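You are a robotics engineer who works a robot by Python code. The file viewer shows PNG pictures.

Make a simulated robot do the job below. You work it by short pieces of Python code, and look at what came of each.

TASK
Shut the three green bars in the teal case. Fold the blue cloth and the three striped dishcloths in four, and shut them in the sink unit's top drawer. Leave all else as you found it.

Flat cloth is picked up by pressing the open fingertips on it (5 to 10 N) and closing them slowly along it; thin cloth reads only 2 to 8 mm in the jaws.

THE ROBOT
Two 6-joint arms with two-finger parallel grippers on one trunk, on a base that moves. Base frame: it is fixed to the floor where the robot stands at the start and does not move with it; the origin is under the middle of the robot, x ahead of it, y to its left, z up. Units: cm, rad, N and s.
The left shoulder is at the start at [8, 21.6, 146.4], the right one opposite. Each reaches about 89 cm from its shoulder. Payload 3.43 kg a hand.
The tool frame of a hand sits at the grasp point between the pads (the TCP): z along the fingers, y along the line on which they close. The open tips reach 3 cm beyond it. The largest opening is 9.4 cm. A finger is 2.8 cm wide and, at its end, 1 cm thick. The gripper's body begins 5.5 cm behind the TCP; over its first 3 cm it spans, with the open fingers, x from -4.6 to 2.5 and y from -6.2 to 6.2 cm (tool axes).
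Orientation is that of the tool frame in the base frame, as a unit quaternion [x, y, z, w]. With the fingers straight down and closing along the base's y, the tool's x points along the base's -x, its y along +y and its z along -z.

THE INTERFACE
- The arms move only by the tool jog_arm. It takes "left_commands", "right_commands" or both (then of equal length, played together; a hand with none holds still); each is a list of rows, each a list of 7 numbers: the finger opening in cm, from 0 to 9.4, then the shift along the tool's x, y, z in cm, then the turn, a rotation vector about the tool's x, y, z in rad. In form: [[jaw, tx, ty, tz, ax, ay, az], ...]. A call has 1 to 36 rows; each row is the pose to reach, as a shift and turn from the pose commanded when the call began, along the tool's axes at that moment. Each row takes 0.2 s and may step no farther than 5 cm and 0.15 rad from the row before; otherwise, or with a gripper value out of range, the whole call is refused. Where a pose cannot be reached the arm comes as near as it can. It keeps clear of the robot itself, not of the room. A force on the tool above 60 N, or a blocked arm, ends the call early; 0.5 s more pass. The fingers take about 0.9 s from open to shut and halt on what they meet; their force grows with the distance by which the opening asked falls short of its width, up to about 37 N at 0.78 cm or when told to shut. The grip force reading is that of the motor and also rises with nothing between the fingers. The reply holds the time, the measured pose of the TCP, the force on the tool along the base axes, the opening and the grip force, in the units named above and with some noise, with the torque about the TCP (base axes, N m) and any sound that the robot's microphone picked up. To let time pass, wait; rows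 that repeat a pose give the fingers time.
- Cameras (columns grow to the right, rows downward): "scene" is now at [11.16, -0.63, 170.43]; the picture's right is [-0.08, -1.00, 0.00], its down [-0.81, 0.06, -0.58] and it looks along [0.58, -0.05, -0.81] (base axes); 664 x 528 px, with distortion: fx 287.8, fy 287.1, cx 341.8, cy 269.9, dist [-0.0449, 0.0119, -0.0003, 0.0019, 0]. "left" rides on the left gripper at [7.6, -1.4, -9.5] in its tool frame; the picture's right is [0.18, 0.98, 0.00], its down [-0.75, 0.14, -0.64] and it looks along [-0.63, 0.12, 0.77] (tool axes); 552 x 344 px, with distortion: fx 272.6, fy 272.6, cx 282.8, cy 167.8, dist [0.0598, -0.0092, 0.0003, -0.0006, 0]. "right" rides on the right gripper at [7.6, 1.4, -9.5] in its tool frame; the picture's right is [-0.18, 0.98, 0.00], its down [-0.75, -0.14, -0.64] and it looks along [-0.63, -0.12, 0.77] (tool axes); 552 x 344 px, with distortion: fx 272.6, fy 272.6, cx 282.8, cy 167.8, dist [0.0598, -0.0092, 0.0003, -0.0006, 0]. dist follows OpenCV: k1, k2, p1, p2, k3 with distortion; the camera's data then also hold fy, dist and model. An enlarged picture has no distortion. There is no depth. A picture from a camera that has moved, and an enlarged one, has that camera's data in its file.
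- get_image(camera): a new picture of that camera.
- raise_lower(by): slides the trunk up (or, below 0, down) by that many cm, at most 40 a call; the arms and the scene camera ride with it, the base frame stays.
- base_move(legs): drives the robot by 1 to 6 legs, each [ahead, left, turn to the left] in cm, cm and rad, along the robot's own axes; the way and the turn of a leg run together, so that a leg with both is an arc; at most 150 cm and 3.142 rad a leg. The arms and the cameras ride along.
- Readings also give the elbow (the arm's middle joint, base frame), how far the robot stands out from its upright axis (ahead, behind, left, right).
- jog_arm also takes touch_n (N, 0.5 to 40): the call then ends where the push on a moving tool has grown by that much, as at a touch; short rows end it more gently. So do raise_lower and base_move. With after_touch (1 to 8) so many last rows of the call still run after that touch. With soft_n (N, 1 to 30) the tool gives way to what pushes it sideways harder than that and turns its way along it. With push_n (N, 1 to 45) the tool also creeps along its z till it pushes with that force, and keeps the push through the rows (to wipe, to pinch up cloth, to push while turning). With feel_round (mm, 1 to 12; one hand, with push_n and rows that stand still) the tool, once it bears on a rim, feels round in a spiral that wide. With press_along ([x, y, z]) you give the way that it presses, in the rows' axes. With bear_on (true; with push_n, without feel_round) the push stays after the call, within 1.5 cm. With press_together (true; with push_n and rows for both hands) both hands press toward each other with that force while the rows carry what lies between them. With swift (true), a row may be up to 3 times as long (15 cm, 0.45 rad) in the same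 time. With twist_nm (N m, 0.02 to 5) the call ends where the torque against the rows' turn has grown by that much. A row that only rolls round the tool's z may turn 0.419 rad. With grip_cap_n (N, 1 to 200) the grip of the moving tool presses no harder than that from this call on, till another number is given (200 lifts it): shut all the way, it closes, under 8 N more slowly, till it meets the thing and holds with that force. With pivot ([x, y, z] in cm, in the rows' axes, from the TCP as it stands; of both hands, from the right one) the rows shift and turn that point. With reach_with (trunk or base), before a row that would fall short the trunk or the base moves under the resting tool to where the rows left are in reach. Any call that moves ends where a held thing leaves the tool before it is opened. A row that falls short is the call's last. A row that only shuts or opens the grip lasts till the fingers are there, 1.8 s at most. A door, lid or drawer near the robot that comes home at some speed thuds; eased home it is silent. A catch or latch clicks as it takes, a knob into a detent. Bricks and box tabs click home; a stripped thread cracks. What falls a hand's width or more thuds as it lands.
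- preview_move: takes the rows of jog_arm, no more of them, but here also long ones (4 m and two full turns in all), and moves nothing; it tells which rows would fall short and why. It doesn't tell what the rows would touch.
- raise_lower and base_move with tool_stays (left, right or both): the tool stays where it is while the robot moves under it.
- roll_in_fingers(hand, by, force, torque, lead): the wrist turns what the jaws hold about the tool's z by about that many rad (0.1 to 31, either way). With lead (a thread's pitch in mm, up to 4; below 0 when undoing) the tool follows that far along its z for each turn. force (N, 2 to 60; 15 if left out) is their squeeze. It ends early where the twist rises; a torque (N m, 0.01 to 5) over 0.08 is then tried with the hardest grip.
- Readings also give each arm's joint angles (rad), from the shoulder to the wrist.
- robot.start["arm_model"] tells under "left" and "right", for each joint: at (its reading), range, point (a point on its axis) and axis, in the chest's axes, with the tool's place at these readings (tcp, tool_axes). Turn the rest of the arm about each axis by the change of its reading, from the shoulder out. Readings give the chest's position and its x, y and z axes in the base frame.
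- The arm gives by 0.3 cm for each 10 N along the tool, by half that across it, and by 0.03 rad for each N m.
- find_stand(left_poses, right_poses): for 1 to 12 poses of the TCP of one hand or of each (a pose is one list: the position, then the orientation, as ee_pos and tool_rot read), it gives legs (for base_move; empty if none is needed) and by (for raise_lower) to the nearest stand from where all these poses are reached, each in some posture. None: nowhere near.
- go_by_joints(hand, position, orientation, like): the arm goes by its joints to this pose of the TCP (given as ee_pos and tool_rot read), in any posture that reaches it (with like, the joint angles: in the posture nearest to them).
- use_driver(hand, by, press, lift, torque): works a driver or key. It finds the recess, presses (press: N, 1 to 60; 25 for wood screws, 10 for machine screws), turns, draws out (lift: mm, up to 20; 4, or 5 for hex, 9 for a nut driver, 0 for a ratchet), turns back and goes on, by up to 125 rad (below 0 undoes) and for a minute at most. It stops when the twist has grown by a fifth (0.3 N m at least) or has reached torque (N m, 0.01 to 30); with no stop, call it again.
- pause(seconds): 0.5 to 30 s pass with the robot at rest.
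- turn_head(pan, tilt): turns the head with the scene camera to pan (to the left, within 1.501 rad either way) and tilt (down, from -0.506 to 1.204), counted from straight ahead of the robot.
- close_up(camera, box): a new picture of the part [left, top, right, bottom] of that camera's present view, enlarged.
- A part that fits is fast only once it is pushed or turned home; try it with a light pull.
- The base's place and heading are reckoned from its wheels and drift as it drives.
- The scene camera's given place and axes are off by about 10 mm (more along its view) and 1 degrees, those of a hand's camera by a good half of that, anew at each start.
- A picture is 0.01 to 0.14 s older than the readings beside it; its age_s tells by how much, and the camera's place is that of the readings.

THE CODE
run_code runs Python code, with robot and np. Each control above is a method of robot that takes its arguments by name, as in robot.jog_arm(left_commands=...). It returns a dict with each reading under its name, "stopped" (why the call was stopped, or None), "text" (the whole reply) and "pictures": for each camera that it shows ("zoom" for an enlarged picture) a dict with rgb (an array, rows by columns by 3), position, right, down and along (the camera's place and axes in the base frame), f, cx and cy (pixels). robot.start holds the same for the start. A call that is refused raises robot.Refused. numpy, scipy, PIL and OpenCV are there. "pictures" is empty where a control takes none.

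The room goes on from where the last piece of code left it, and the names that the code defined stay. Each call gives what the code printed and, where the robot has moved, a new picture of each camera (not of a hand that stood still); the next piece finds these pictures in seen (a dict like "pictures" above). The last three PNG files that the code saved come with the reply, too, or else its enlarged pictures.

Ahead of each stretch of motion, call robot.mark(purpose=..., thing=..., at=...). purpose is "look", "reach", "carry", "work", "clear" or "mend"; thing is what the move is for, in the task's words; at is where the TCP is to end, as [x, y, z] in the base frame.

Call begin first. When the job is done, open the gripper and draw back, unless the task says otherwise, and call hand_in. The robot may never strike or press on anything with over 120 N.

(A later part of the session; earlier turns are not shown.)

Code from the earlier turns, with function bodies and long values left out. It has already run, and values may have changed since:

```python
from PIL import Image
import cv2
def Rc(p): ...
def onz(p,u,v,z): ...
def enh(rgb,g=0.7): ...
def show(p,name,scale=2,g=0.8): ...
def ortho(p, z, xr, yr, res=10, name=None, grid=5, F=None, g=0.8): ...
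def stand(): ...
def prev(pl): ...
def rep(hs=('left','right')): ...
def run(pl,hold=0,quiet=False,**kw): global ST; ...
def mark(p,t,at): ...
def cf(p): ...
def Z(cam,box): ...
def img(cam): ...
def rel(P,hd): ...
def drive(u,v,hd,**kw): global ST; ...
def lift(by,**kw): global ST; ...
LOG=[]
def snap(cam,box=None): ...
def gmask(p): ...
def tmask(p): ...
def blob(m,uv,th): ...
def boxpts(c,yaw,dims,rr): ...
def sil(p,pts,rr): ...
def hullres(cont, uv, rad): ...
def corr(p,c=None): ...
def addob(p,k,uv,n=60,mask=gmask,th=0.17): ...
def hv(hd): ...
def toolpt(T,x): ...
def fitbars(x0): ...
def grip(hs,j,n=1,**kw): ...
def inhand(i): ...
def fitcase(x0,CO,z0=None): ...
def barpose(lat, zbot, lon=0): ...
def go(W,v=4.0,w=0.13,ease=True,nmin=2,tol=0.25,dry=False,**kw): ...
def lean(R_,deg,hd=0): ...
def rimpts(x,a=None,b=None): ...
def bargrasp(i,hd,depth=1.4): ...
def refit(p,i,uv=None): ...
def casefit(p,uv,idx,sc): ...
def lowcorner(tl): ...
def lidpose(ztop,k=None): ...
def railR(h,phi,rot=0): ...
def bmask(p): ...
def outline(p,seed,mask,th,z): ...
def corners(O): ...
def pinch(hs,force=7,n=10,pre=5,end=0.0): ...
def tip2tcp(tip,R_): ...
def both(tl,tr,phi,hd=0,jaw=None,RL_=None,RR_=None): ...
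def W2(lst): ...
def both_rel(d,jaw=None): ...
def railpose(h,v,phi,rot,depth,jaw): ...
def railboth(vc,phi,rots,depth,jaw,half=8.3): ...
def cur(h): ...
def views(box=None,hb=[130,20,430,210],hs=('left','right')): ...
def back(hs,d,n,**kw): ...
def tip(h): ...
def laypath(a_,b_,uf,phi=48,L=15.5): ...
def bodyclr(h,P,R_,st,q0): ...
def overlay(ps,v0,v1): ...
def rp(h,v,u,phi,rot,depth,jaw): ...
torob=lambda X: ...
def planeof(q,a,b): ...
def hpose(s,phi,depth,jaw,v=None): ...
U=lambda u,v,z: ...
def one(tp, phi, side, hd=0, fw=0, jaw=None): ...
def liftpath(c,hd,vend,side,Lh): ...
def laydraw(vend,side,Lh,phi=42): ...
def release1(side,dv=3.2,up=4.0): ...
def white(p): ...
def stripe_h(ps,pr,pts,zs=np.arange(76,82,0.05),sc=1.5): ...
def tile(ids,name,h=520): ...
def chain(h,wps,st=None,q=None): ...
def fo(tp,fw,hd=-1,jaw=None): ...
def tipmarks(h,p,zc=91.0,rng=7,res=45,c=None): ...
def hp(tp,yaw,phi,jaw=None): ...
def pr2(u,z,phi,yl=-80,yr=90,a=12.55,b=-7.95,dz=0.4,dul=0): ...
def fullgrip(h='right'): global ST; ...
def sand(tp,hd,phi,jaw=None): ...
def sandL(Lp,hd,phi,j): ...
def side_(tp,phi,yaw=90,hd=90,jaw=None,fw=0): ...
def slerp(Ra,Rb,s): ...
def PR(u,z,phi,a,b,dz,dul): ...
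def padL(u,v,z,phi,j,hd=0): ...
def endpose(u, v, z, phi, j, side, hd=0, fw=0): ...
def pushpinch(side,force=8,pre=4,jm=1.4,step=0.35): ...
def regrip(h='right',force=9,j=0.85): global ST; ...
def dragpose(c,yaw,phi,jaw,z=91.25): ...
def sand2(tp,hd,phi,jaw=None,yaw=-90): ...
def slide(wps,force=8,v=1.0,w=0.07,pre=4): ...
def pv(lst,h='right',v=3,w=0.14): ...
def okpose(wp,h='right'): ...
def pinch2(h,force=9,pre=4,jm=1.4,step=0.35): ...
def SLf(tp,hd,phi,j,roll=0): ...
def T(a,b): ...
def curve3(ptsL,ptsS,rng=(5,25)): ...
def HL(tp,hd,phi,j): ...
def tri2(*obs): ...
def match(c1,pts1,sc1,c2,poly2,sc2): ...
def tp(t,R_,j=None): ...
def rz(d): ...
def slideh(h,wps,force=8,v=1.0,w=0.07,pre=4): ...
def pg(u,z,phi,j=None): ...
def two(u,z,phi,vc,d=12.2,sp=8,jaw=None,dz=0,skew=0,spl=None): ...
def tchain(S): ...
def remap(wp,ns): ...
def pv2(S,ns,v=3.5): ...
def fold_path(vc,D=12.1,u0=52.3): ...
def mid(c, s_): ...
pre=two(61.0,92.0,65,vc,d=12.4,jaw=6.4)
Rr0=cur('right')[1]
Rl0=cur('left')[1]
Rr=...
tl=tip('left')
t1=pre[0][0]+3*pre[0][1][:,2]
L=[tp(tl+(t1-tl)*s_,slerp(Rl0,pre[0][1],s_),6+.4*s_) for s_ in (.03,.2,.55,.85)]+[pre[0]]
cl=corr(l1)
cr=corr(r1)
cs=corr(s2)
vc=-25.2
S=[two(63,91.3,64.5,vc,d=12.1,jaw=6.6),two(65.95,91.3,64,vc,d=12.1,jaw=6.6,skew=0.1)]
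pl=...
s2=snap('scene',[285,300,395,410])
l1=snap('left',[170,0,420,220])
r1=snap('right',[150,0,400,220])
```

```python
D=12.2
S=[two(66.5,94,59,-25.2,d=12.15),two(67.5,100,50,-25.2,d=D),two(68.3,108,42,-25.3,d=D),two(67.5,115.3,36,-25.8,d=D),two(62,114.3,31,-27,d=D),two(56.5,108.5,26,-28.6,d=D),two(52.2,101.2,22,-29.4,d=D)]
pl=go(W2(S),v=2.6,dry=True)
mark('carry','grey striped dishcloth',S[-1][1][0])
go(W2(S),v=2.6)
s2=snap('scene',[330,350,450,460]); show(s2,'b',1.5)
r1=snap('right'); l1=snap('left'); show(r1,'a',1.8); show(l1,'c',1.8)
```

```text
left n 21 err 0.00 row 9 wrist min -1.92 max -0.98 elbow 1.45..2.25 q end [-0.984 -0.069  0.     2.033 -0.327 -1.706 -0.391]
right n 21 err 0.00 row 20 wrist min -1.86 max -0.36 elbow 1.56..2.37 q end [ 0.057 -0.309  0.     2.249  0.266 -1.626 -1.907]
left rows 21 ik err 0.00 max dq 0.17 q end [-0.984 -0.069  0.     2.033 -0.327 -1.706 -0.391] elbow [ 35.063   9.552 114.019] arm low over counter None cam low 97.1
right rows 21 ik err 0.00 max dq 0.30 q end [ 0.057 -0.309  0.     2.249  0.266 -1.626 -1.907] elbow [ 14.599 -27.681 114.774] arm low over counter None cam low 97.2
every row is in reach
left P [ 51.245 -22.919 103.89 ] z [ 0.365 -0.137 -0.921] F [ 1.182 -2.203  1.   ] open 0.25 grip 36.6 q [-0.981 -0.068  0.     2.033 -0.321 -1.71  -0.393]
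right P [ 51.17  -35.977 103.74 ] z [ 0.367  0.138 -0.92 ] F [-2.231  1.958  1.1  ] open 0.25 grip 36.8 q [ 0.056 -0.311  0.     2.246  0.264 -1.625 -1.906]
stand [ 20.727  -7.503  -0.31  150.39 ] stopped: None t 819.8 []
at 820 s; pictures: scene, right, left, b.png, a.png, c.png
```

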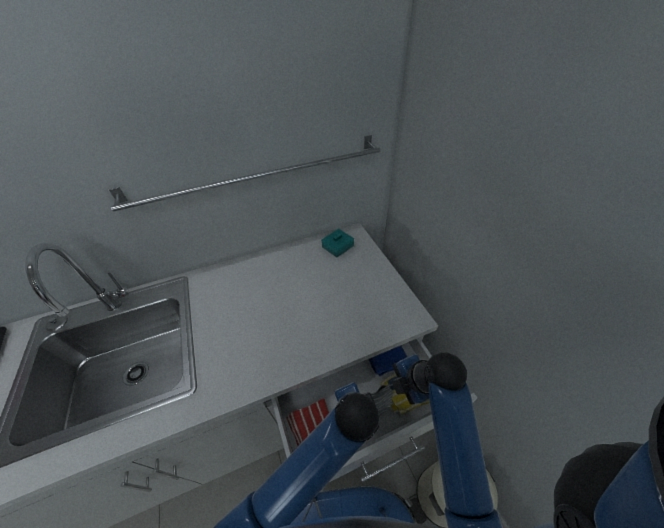

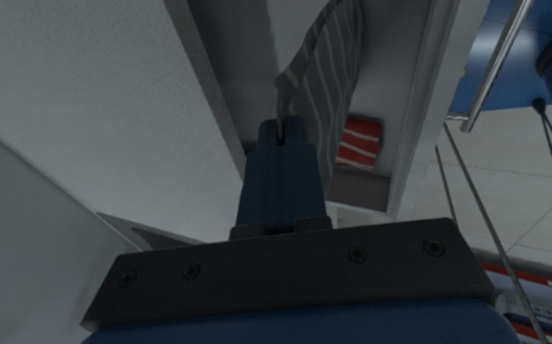

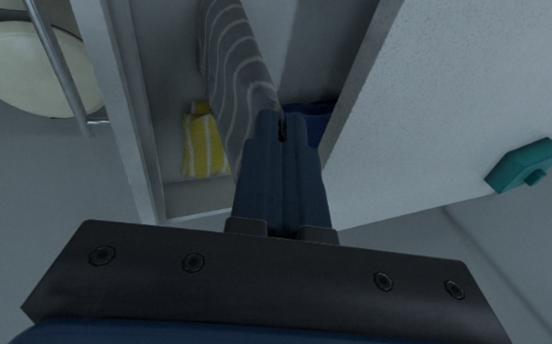

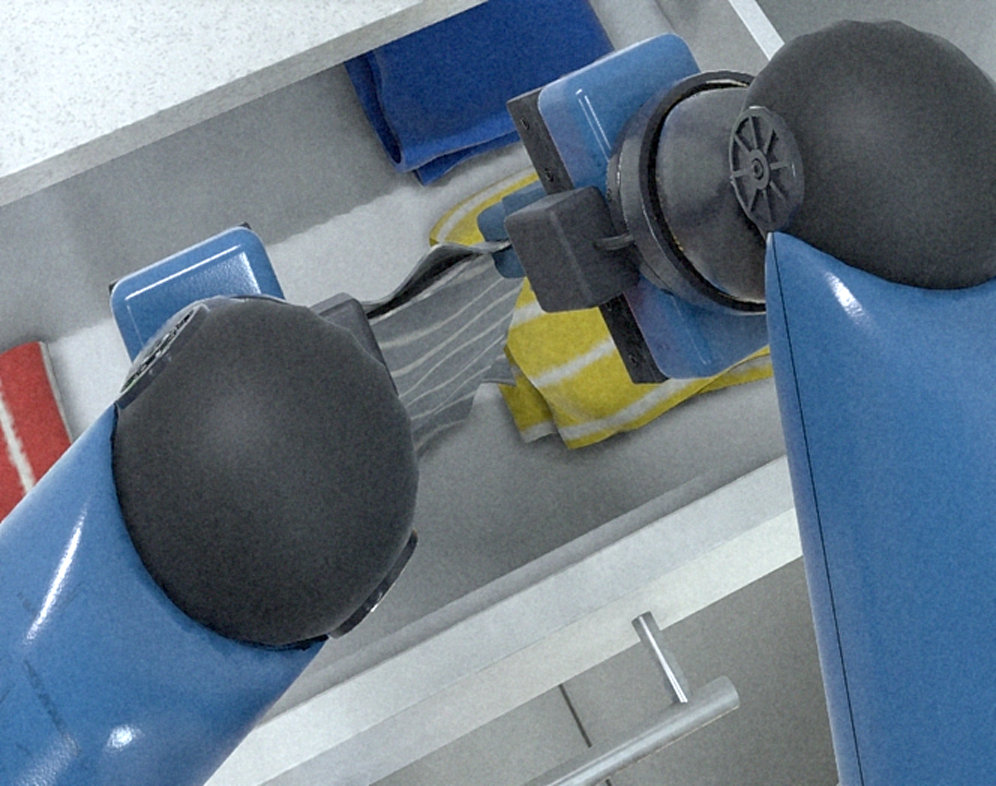

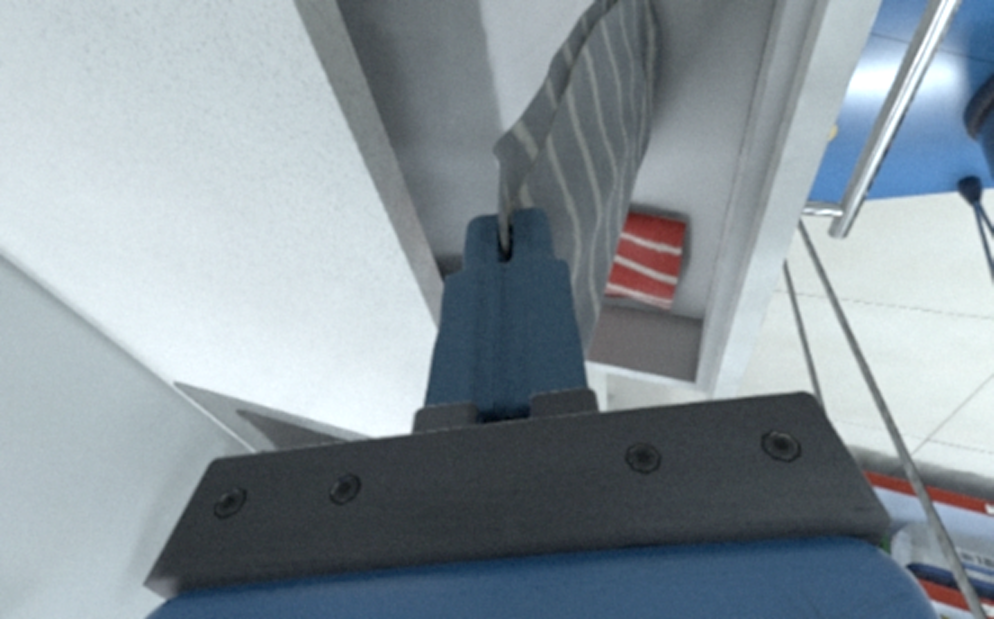

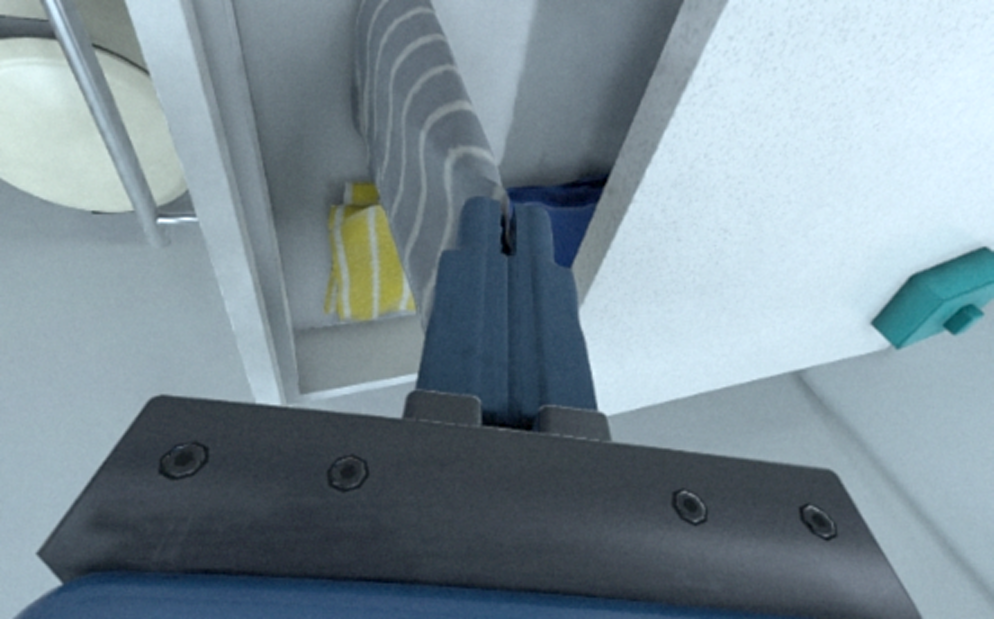

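```python
vc=-28.7
S=[two(52.9,99.7,23,vc,d=D),two(55,97.9,25,vc,d=D),two(58,95.0,28,vc,d=D),two(61.6,91.0,31,vc,d=D),two(64.2,87.4,33,vc,d=D)]
mark('work','grey striped dishcloth',S[-1][1][0])
go(W2(S),v=2.0)
s2=snap('scene',[320,340,440,450]); show(s2,'b',1.5)
r1=snap('right'); l1=snap('left'); show(r1,'a',1.8); show(l1,'c',1.8)
```

```text
left P [ 62.621 -22.081  89.67 ] z [ 0.526 -0.137 -0.839] F [ 0.221 -0.539  2.2  ] open 0.25 grip 36.8 q [-0.745 -0.014  0.     1.471 -0.459 -1.08  -0.412]
right P [ 62.502 -35.162  89.85 ] z [ 0.529  0.142 -0.837] F [-1.784  2.901  3.4  ] open 0.25 grip 36.2 q [-0.061 -0.112  0.     1.58   0.328 -0.972 -1.974]
stand [ 20.701  -7.479  -0.31  150.39 ] stopped: None t 823.3 []
at 823 s; pictures: scene, right, left, b.png, a.png, c.png
```

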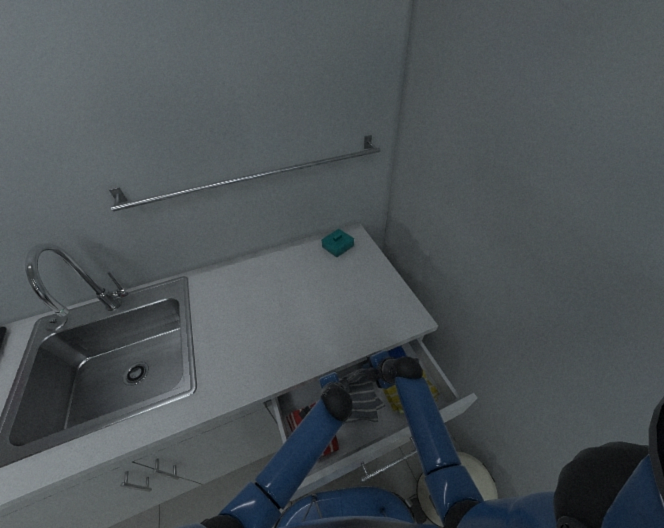

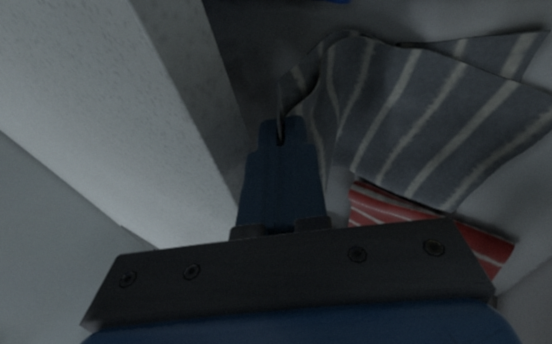

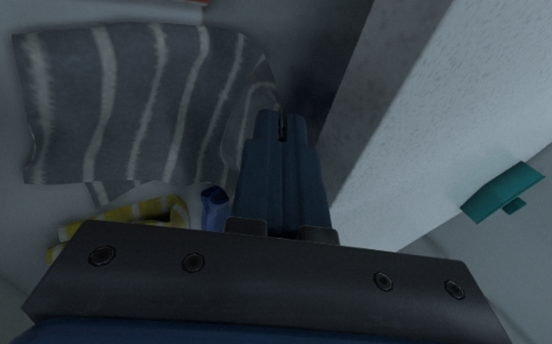

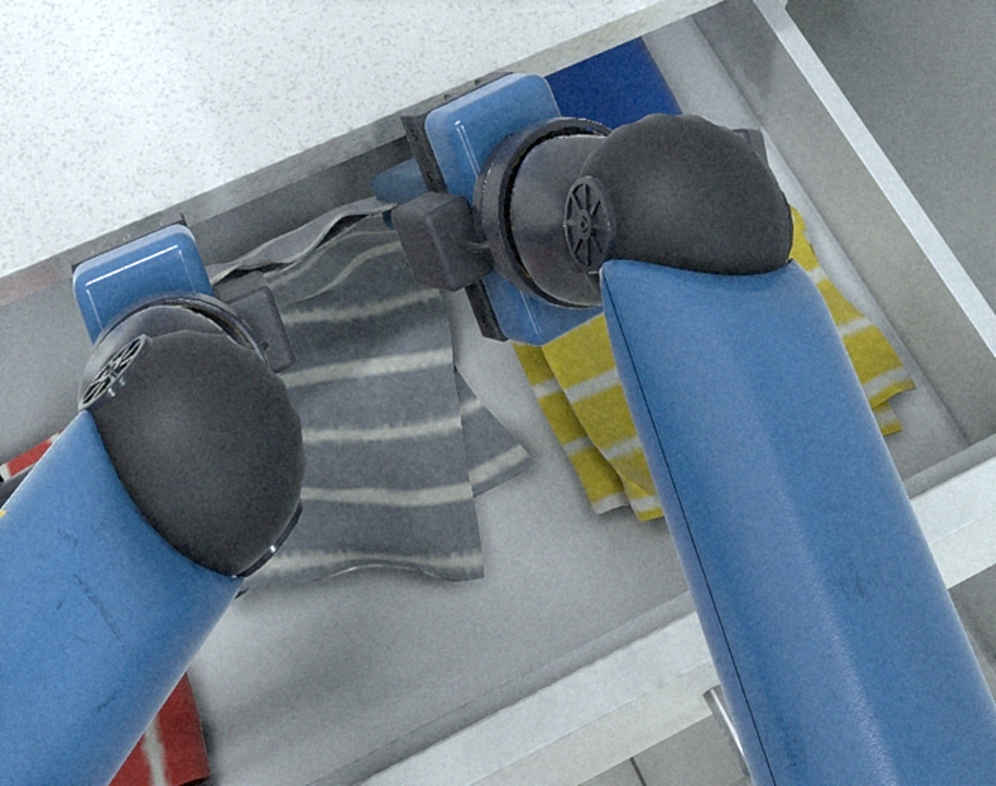

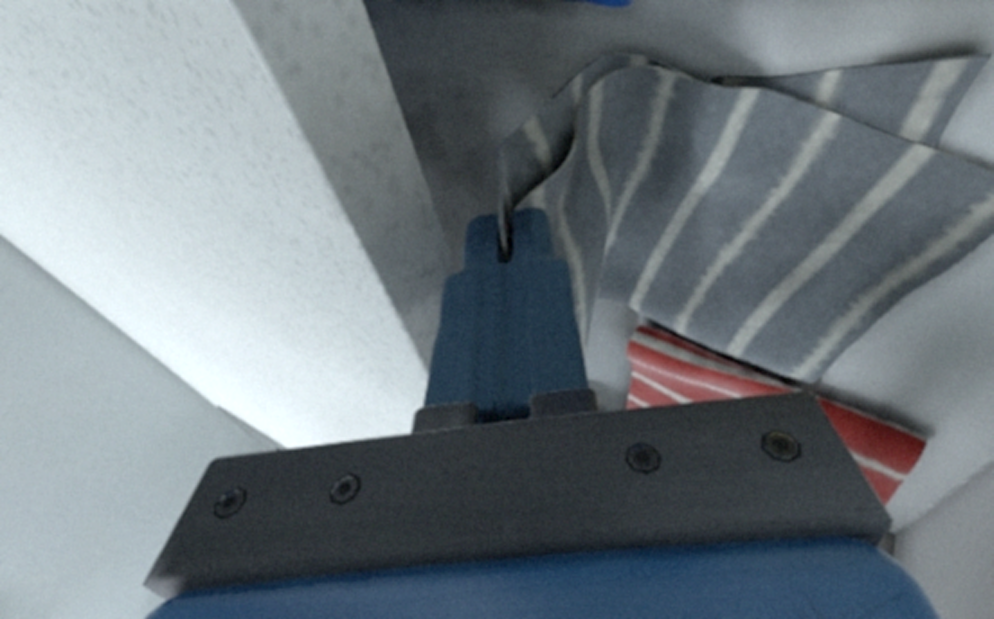

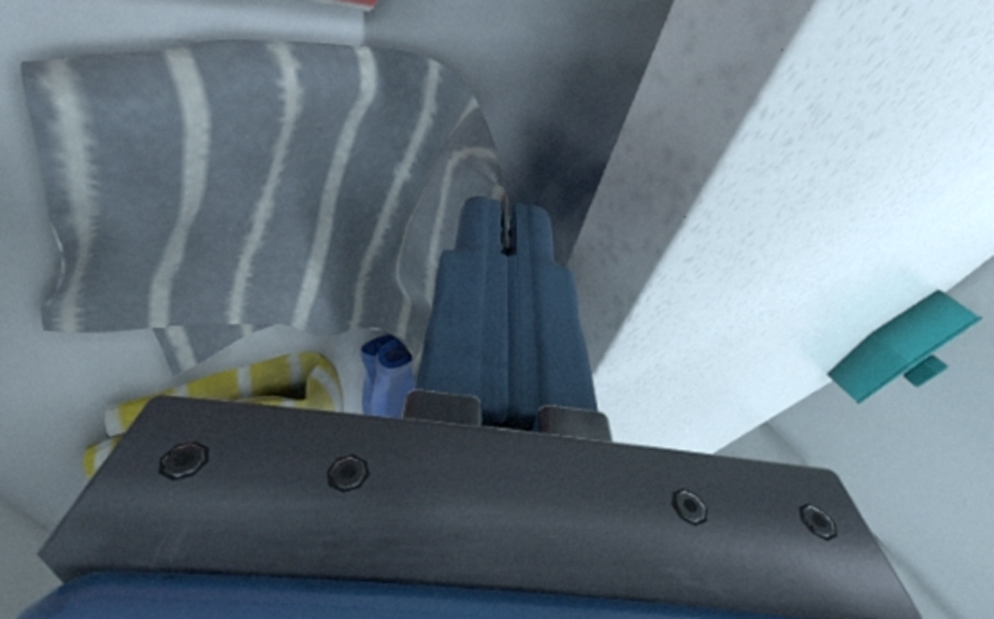

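```python
a=ortho(corr(s2),76.7,(46,70),(-44,-14),res=17,grid=2); b=ortho(corr(l1),76.7,(46,70),(-44,-14),res=17,grid=2)
Image.fromarray(np.hstack([a,b])).save('a.png')
sh,rh,lh=LOG[-6],LOG[-5],LOG[-4]
print(sh['cam'],rh['cam'],lh['cam'])
im=cv2.resize(enh(lh['rgb'],.7)[0:200,150:330],None,fx=4,fy=4,interpolation=cv2.INTER_CUBIC); im2=cv2.resize(enh(rh['rgb'],.7)[0:200,250:400],None,fx=4,fy=4,interpolation=cv2.INTER_CUBIC)
Image.fromarray(np.hstack([im,im2])).save('b.png')
im=cv2.resize(enh(sh['rgb'],.7)[140:330,220:380],None,fx=4.5,fy=4.5,interpolation=cv2.INTER_CUBIC); Image.fromarray(im).save('c.png')
```

```text
scene right left
at 823 s; pictures: a.png, b.png, c.png
```

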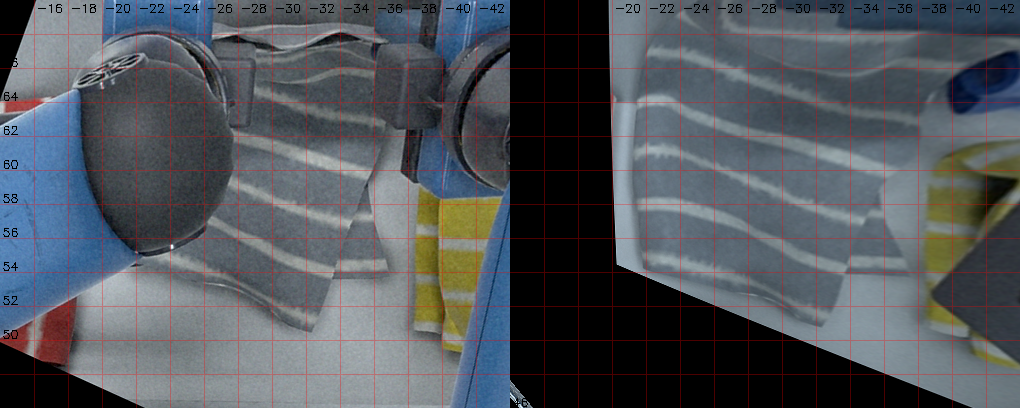

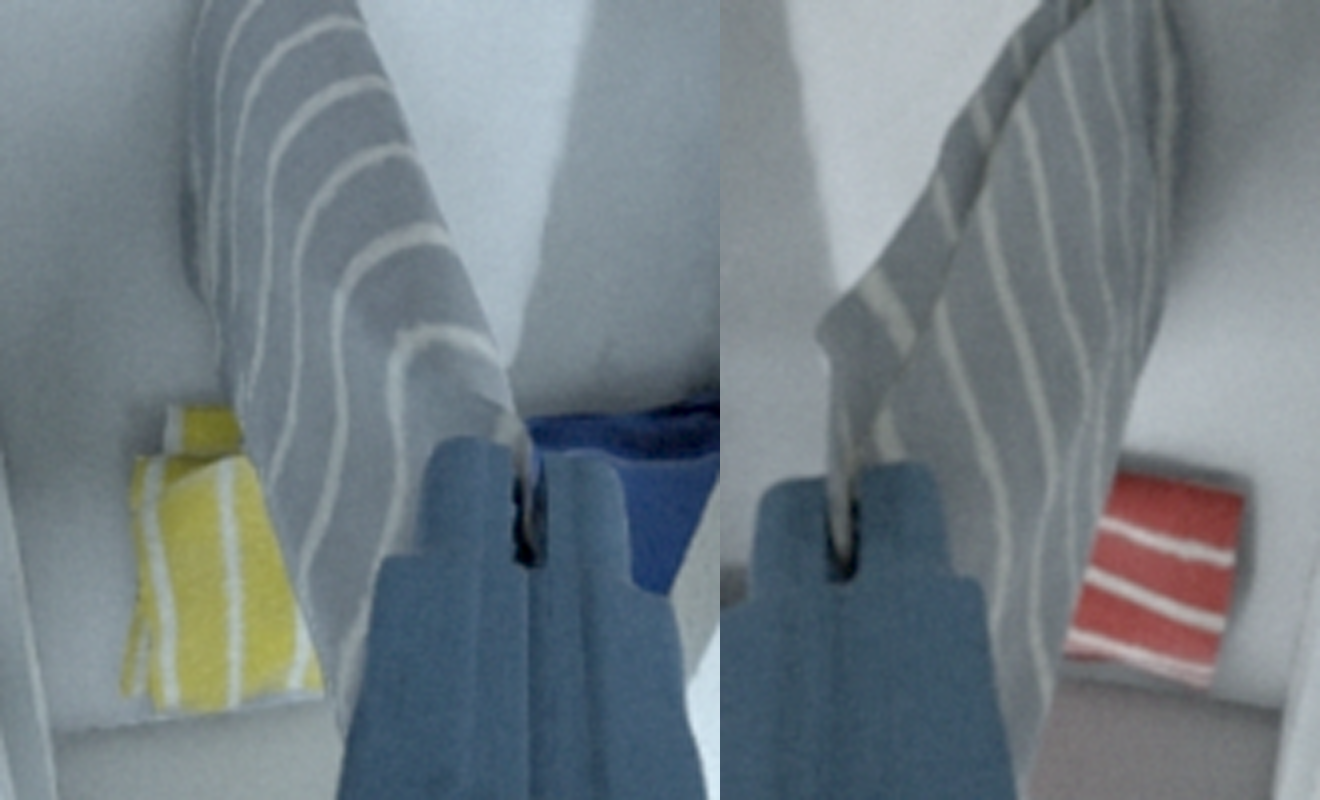

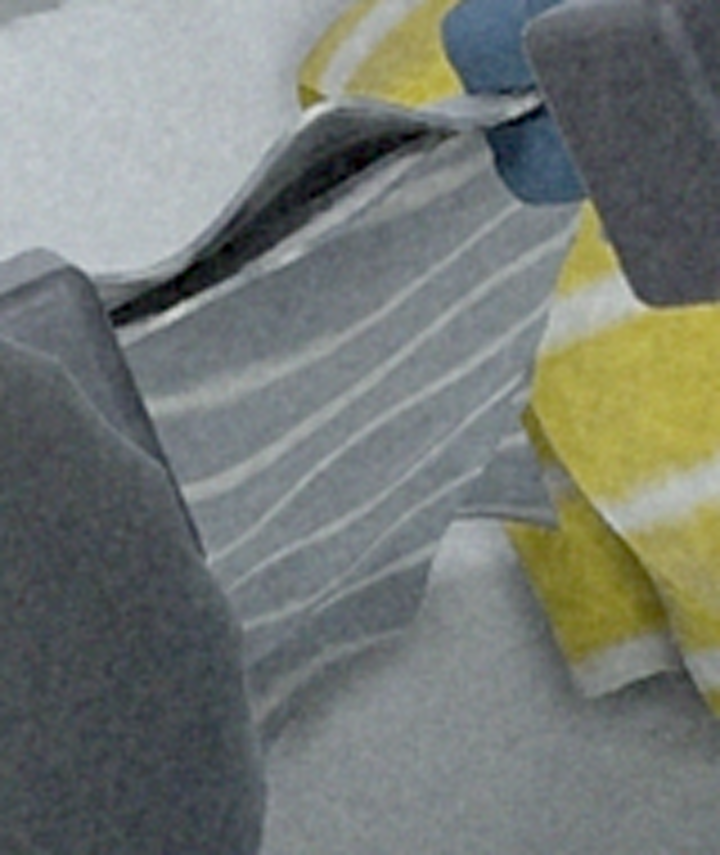

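```python
S=[two(60.5,92.3,30,vc,d=12.0),two(56,97.8,26,vc,d=11.5),two(52.5,102.5,22,vc,d=10.9,dz=-0.5)]
mark('mend','grey striped dishcloth',S[-1][1][0])
go(W2(S),v=2.2)
s2=snap('scene',[355,375,420,435]); show(s2,'b',1.4)
r1=snap('right',[240,0,420,200]); l1=snap('left',[150,0,330,200]); show(r1,'a',1.8); show(l1,'c',1.8)
```

```text
left P [ 51.226 -22.916 104.94 ] z [ 0.38  -0.134 -0.915] F [ 1.674 -0.963  0.7  ] open 0.25 grip 37.3 q [-0.99  -0.061  0.     2.058 -0.34  -1.737 -0.401]
right P [ 51.236 -34.55  105.46 ] z [ 0.381  0.139 -0.914] F [-0.477  3.512  1.5  ] open 0.25 grip 36.8 q [ 0.    -0.318  0.     2.304  0.253 -1.644 -1.85 ]
stand [ 20.699  -7.489  -0.31  150.39 ] stopped: None t 825.7 []
at 826 s; pictures: scene, right, left, b.png, a.png, c.png
```

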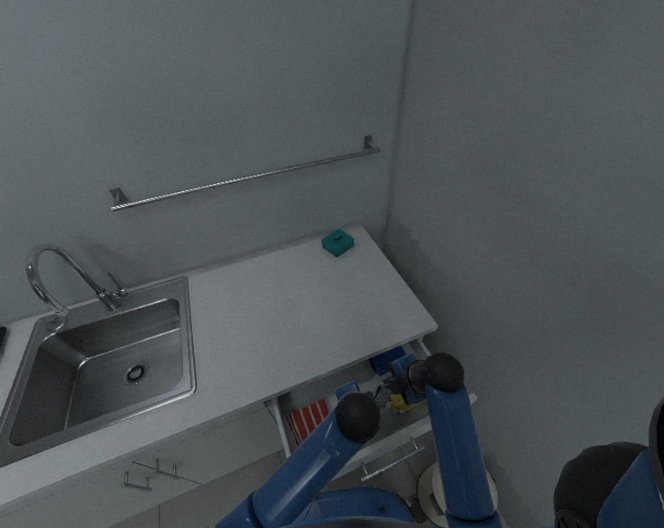

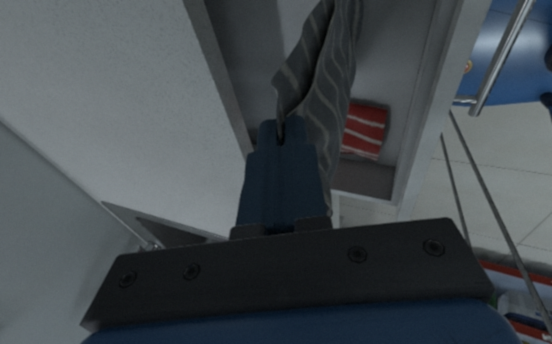

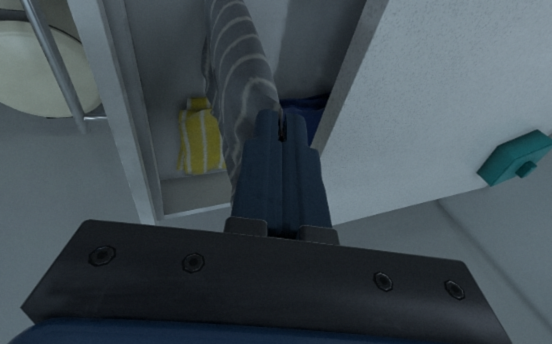

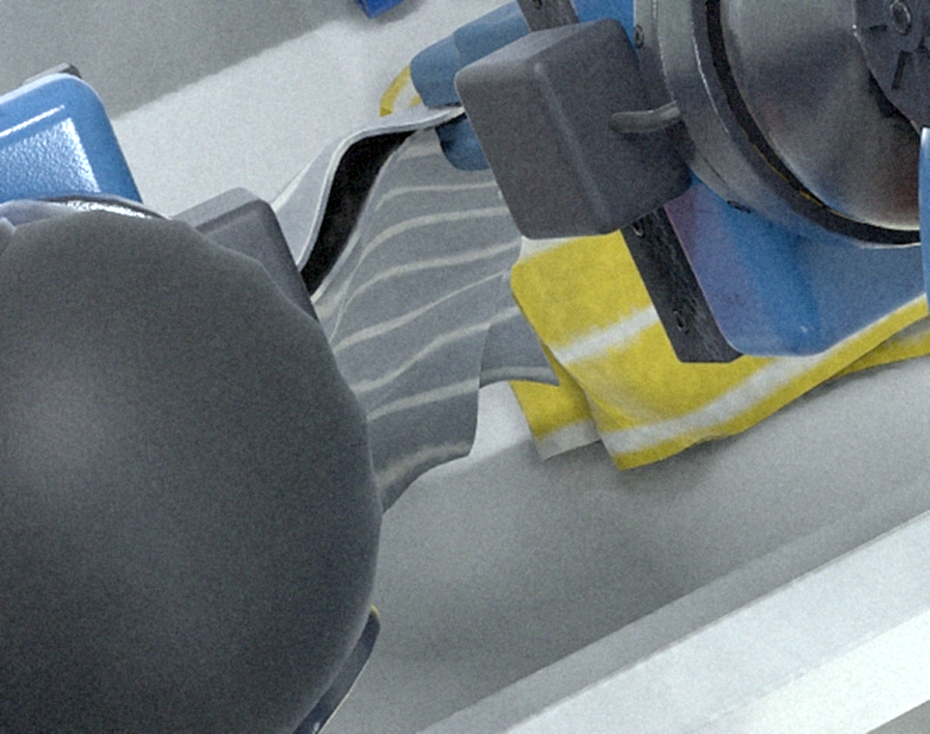

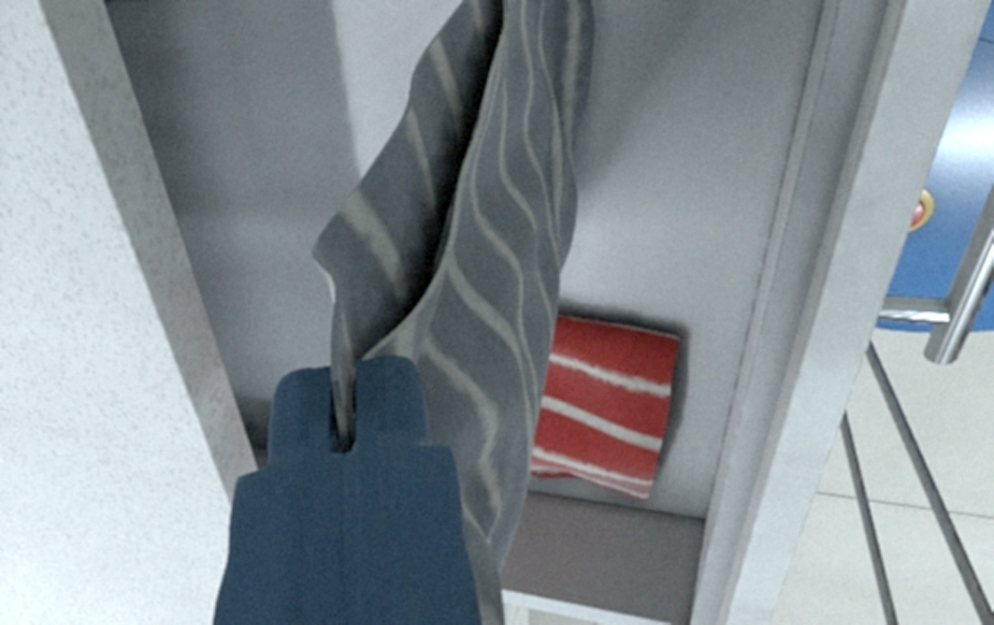

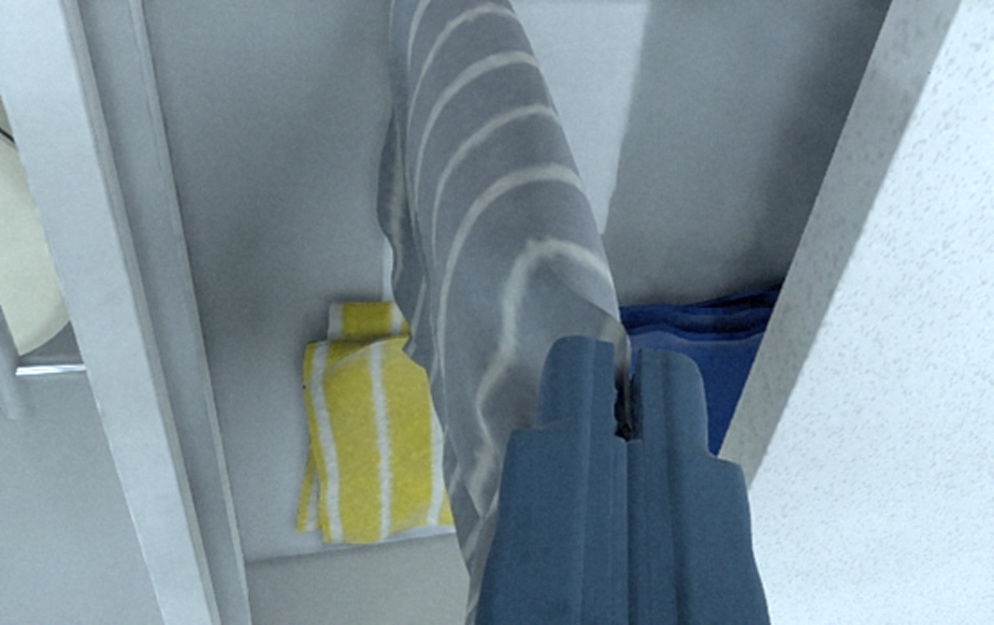

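```python
cs=corr(s2); cl=corr(l1)
print('outer',tri2((cs,559/1.4,386/1.4),(cl,403/1.8,350/1.8)))
match(cs,[(469,456),(400,500),(478,385)],1.4,cl,[(388,115),(378,200),(385,235),(394,265),(392,300),(405,330)],1.8)
c0=corr(sh); l0=corr(lh)
print('first hang: outer',onz(c0,220+555/4.5,140+527/4.5,79.0),'inner',onz(c0,220+410/4.5,140+640/4.5,77.3))
print('now: inner at z78.7',onz(cs,469/1.4,456/1.4,78.7))
```

```text
outer (array([ 52.382, -38.74 ,  80.141]), 1.0543623855581543)
(469, 456) []
(400, 500) []
(478, 385) [([61.6, -48.2, 36.6], [388.0, 115.0], 0.16), ([55.1, -40.2, 66.9], [382.0, 220.0], 0.0)]
first hang: outer [ 52.445 -38.563  79.   ] inner [ 52.321 -36.131  77.3  ]
now: inner at z78.7 [ 51.093 -35.992  78.7  ]
at 826 s; pictures: none, as the robot has not moved
```

```python
D=12.15
S0=[two(49.3,102.0,16,-28.9,d=D,dz=-0.5)]
S=[two(50.3,100.4,17,-28.9,d=D,dz=-0.5),two(52.4,98.7,20,-28.7,d=D,dz=-0.5),two(55,97.3,23,-28.4,d=D,dz=-0.5),two(58,96.0,26,-28.1,d=D,dz=-0.5),two(60.4,94.2,29,-28,d=D,dz=-0.5),two(62.4,91.4,31,-28,d=D,dz=-0.4),two(64.1,87.7,33,-28.1,d=D,dz=-0.3)]
pl=go(W2(S0+S),v=1.5,dry=True)
```

```text
left n 19 err 0.00 row 4 wrist min -1.79 max -1.08 elbow 1.50..2.09 q end [-0.748 -0.032  0.     1.498 -0.472 -1.08  -0.411]
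right n 19 err 0.00 row 12 wrist min -1.78 max -0.97 elbow 1.60..2.32 q end [-0.078 -0.123  0.     1.601  0.32  -0.967 -1.957]
left rows 19 ik err 0.00 max dq 0.06 q end [-0.748 -0.032  0.     1.498 -0.472 -1.08  -0.411] elbow [ 36.099   8.424 114.066] arm low over counter None cam low 97.0
right rows 19 ik err 0.00 max dq 0.07 q end [-0.078 -0.123  0.     1.601  0.32  -0.967 -1.957] elbow [ 20.989 -30.286 113.983] arm low over counter None cam low 97.3
every row is in reach
at 828 s; pictures: scene
```

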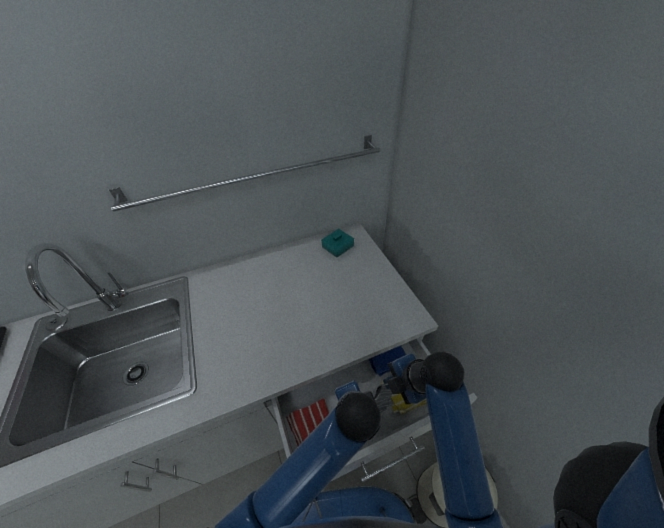

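```python
mark('work','grey striped dishcloth',S[-1][1][0])
go(W2(S0),v=1.2)
go(W2(S[:4]),v=1.1)
s2=snap('scene',[335,360,425,440]); show(s2,'b',1.4)
r1=snap('right'); l1=snap('left'); show(r1,'a',1.8); show(l1,'c',1.8)
```

```text
left P [ 48.517 -22.373 104.64 ] z [ 0.274 -0.141 -0.951] F [ 0.656 -1.01   1.6  ] open 0.25 grip 36.9 q [-1.    -0.079  0.     2.091 -0.236 -1.791 -0.358]
right P [ 48.404 -35.343 105.06 ] z [ 0.28   0.142 -0.95 ] F [-1.416  1.328  0.5  ] open 0.25 grip 36.9 q [ 0.047 -0.328  0.     2.321  0.239 -1.768 -1.873]
stand [ 20.709  -7.49   -0.31  150.39 ] stopped: None t 828.6 []
left P [ 56.746 -21.673  98.42 ] z [ 0.429 -0.142 -0.892] F [ 0.58  -1.504  0.8  ] open 0.25 grip 37.4 q [-0.843 -0.093  0.     1.866 -0.344 -1.452 -0.466]
right P [ 56.638 -34.543  98.9  ] z [ 0.438  0.142 -0.888] F [-1.474  4.27   1.2  ] open 0.25 grip 36.4 q [-0.047 -0.241  0.     2.014  0.258 -1.37  -1.866]
stand [ 20.71   -7.481  -0.31  150.39 ] stopped: None t 831.6 []
at 832 s; pictures: scene, right, left, b.png, a.png, c.png
```

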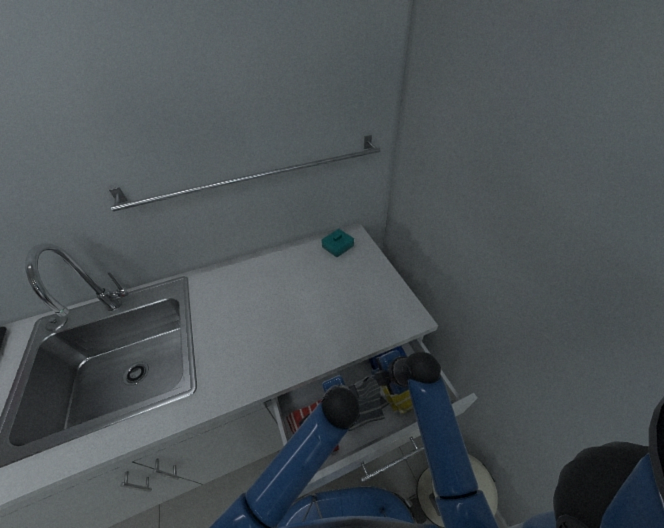

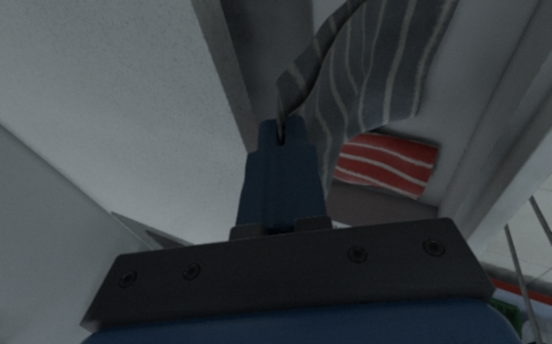

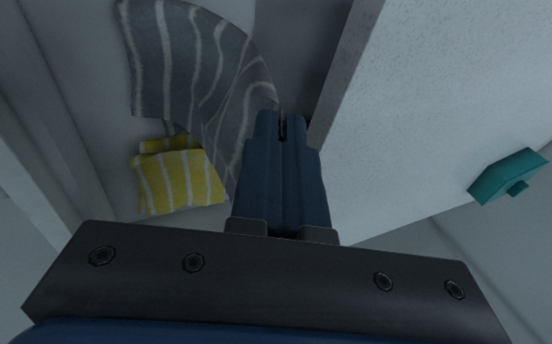

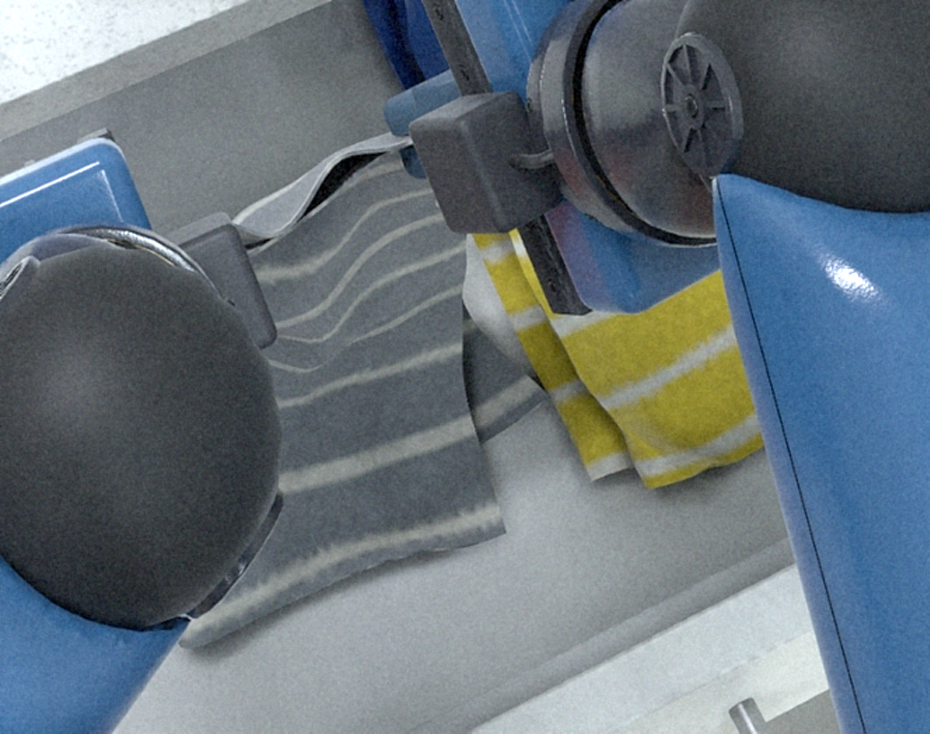

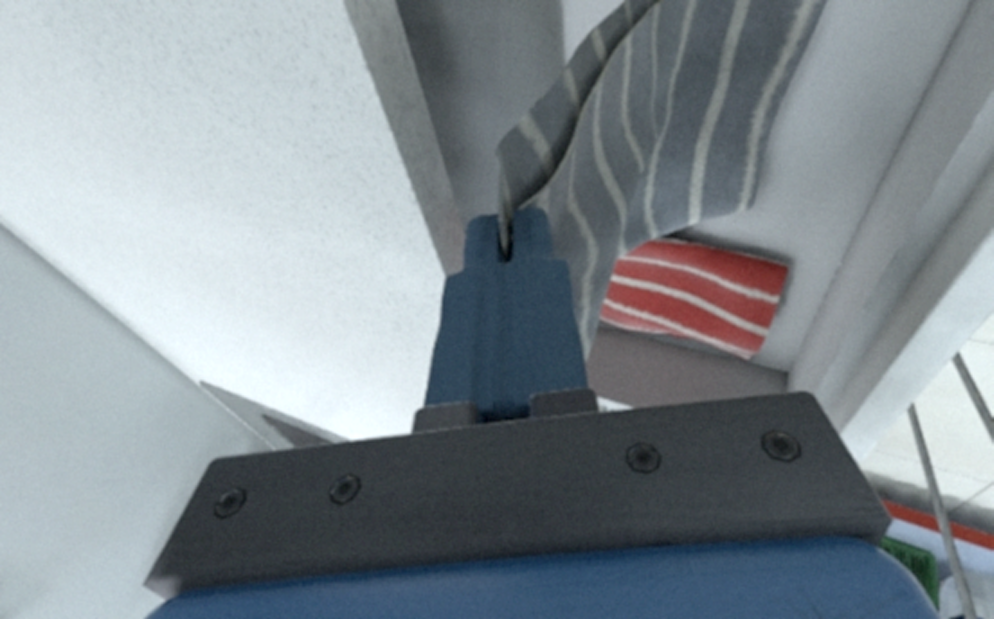

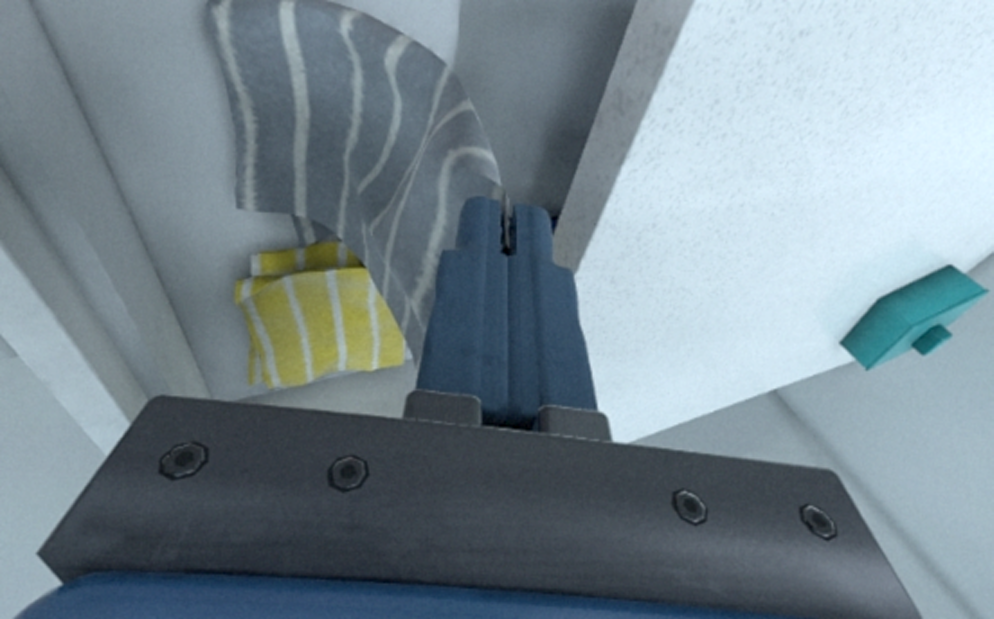

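```python
cs=corr(s2); cl=corr(l1)
for n,(x,y) in dict(inner=(506,533),outer=(548,397),crease=(183,645)).items(): print(n,onz(cs,x/1.4,y/1.4,76.6))
print(tri2((cs,506/1.4,533/1.4),(cl,236/1.8,209/1.8)))
a=ortho(cs,76.6,(44,68),(-44,-14),res=20,grid=2); Image.fromarray(a).save('a.png')
```

```text
inner [ 50.373 -34.663  76.6  ]
outer [ 53.725 -38.397  76.6  ]
crease [ 51.914 -22.668  76.6  ]
(array([ 50.515, -34.734,  76.572]), 0.14587342922317129)
at 832 s; pictures: a.png
```

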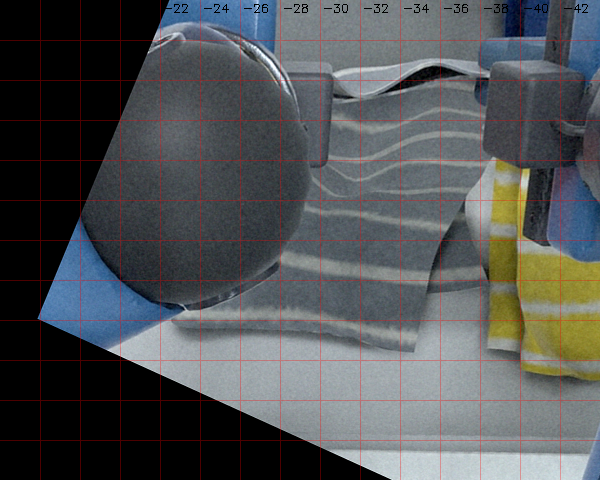

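```python
S=[two(60.8,94.6,29,-28,d=D,dz=-0.5),two(63,92,31,-28,d=D,dz=-0.4),two(64.2,87.7,33,-28.1,d=D,dz=-0.3)]
go(W2(S),v=1.5)
s2=snap('scene',[320,340,440,450]); show(s2,'b',1.5)
r1=snap('right'); l1=snap('left')
a=ortho(corr(s2),76.7,(46,70),(-44,-14),res=17,grid=2); b=ortho(corr(l1),76.7,(46,70),(-44,-14),res=17,grid=2)
Image.fromarray(np.hstack([a,b])).save('a.png'); show(r1,'c',1.8)
```

```text
left P [ 62.617 -21.706  90.04 ] z [ 0.535 -0.141 -0.833] F [-0.587  0.797  1.9  ] open 0.25 grip 37.0 q [-0.744 -0.028  0.     1.496 -0.464 -1.08  -0.422]
right P [ 62.569 -34.586  90.41 ] z [ 0.541  0.142 -0.829] F [-3.198  2.914  3.8  ] open 0.25 grip 37.2 q [-0.077 -0.122  0.     1.602  0.323 -0.967 -1.962]
stand [ 20.701  -7.479  -0.31  150.39 ] stopped: None t 833.9 []
at 834 s; pictures: scene, right, left, b.png, a.png, c.png
```

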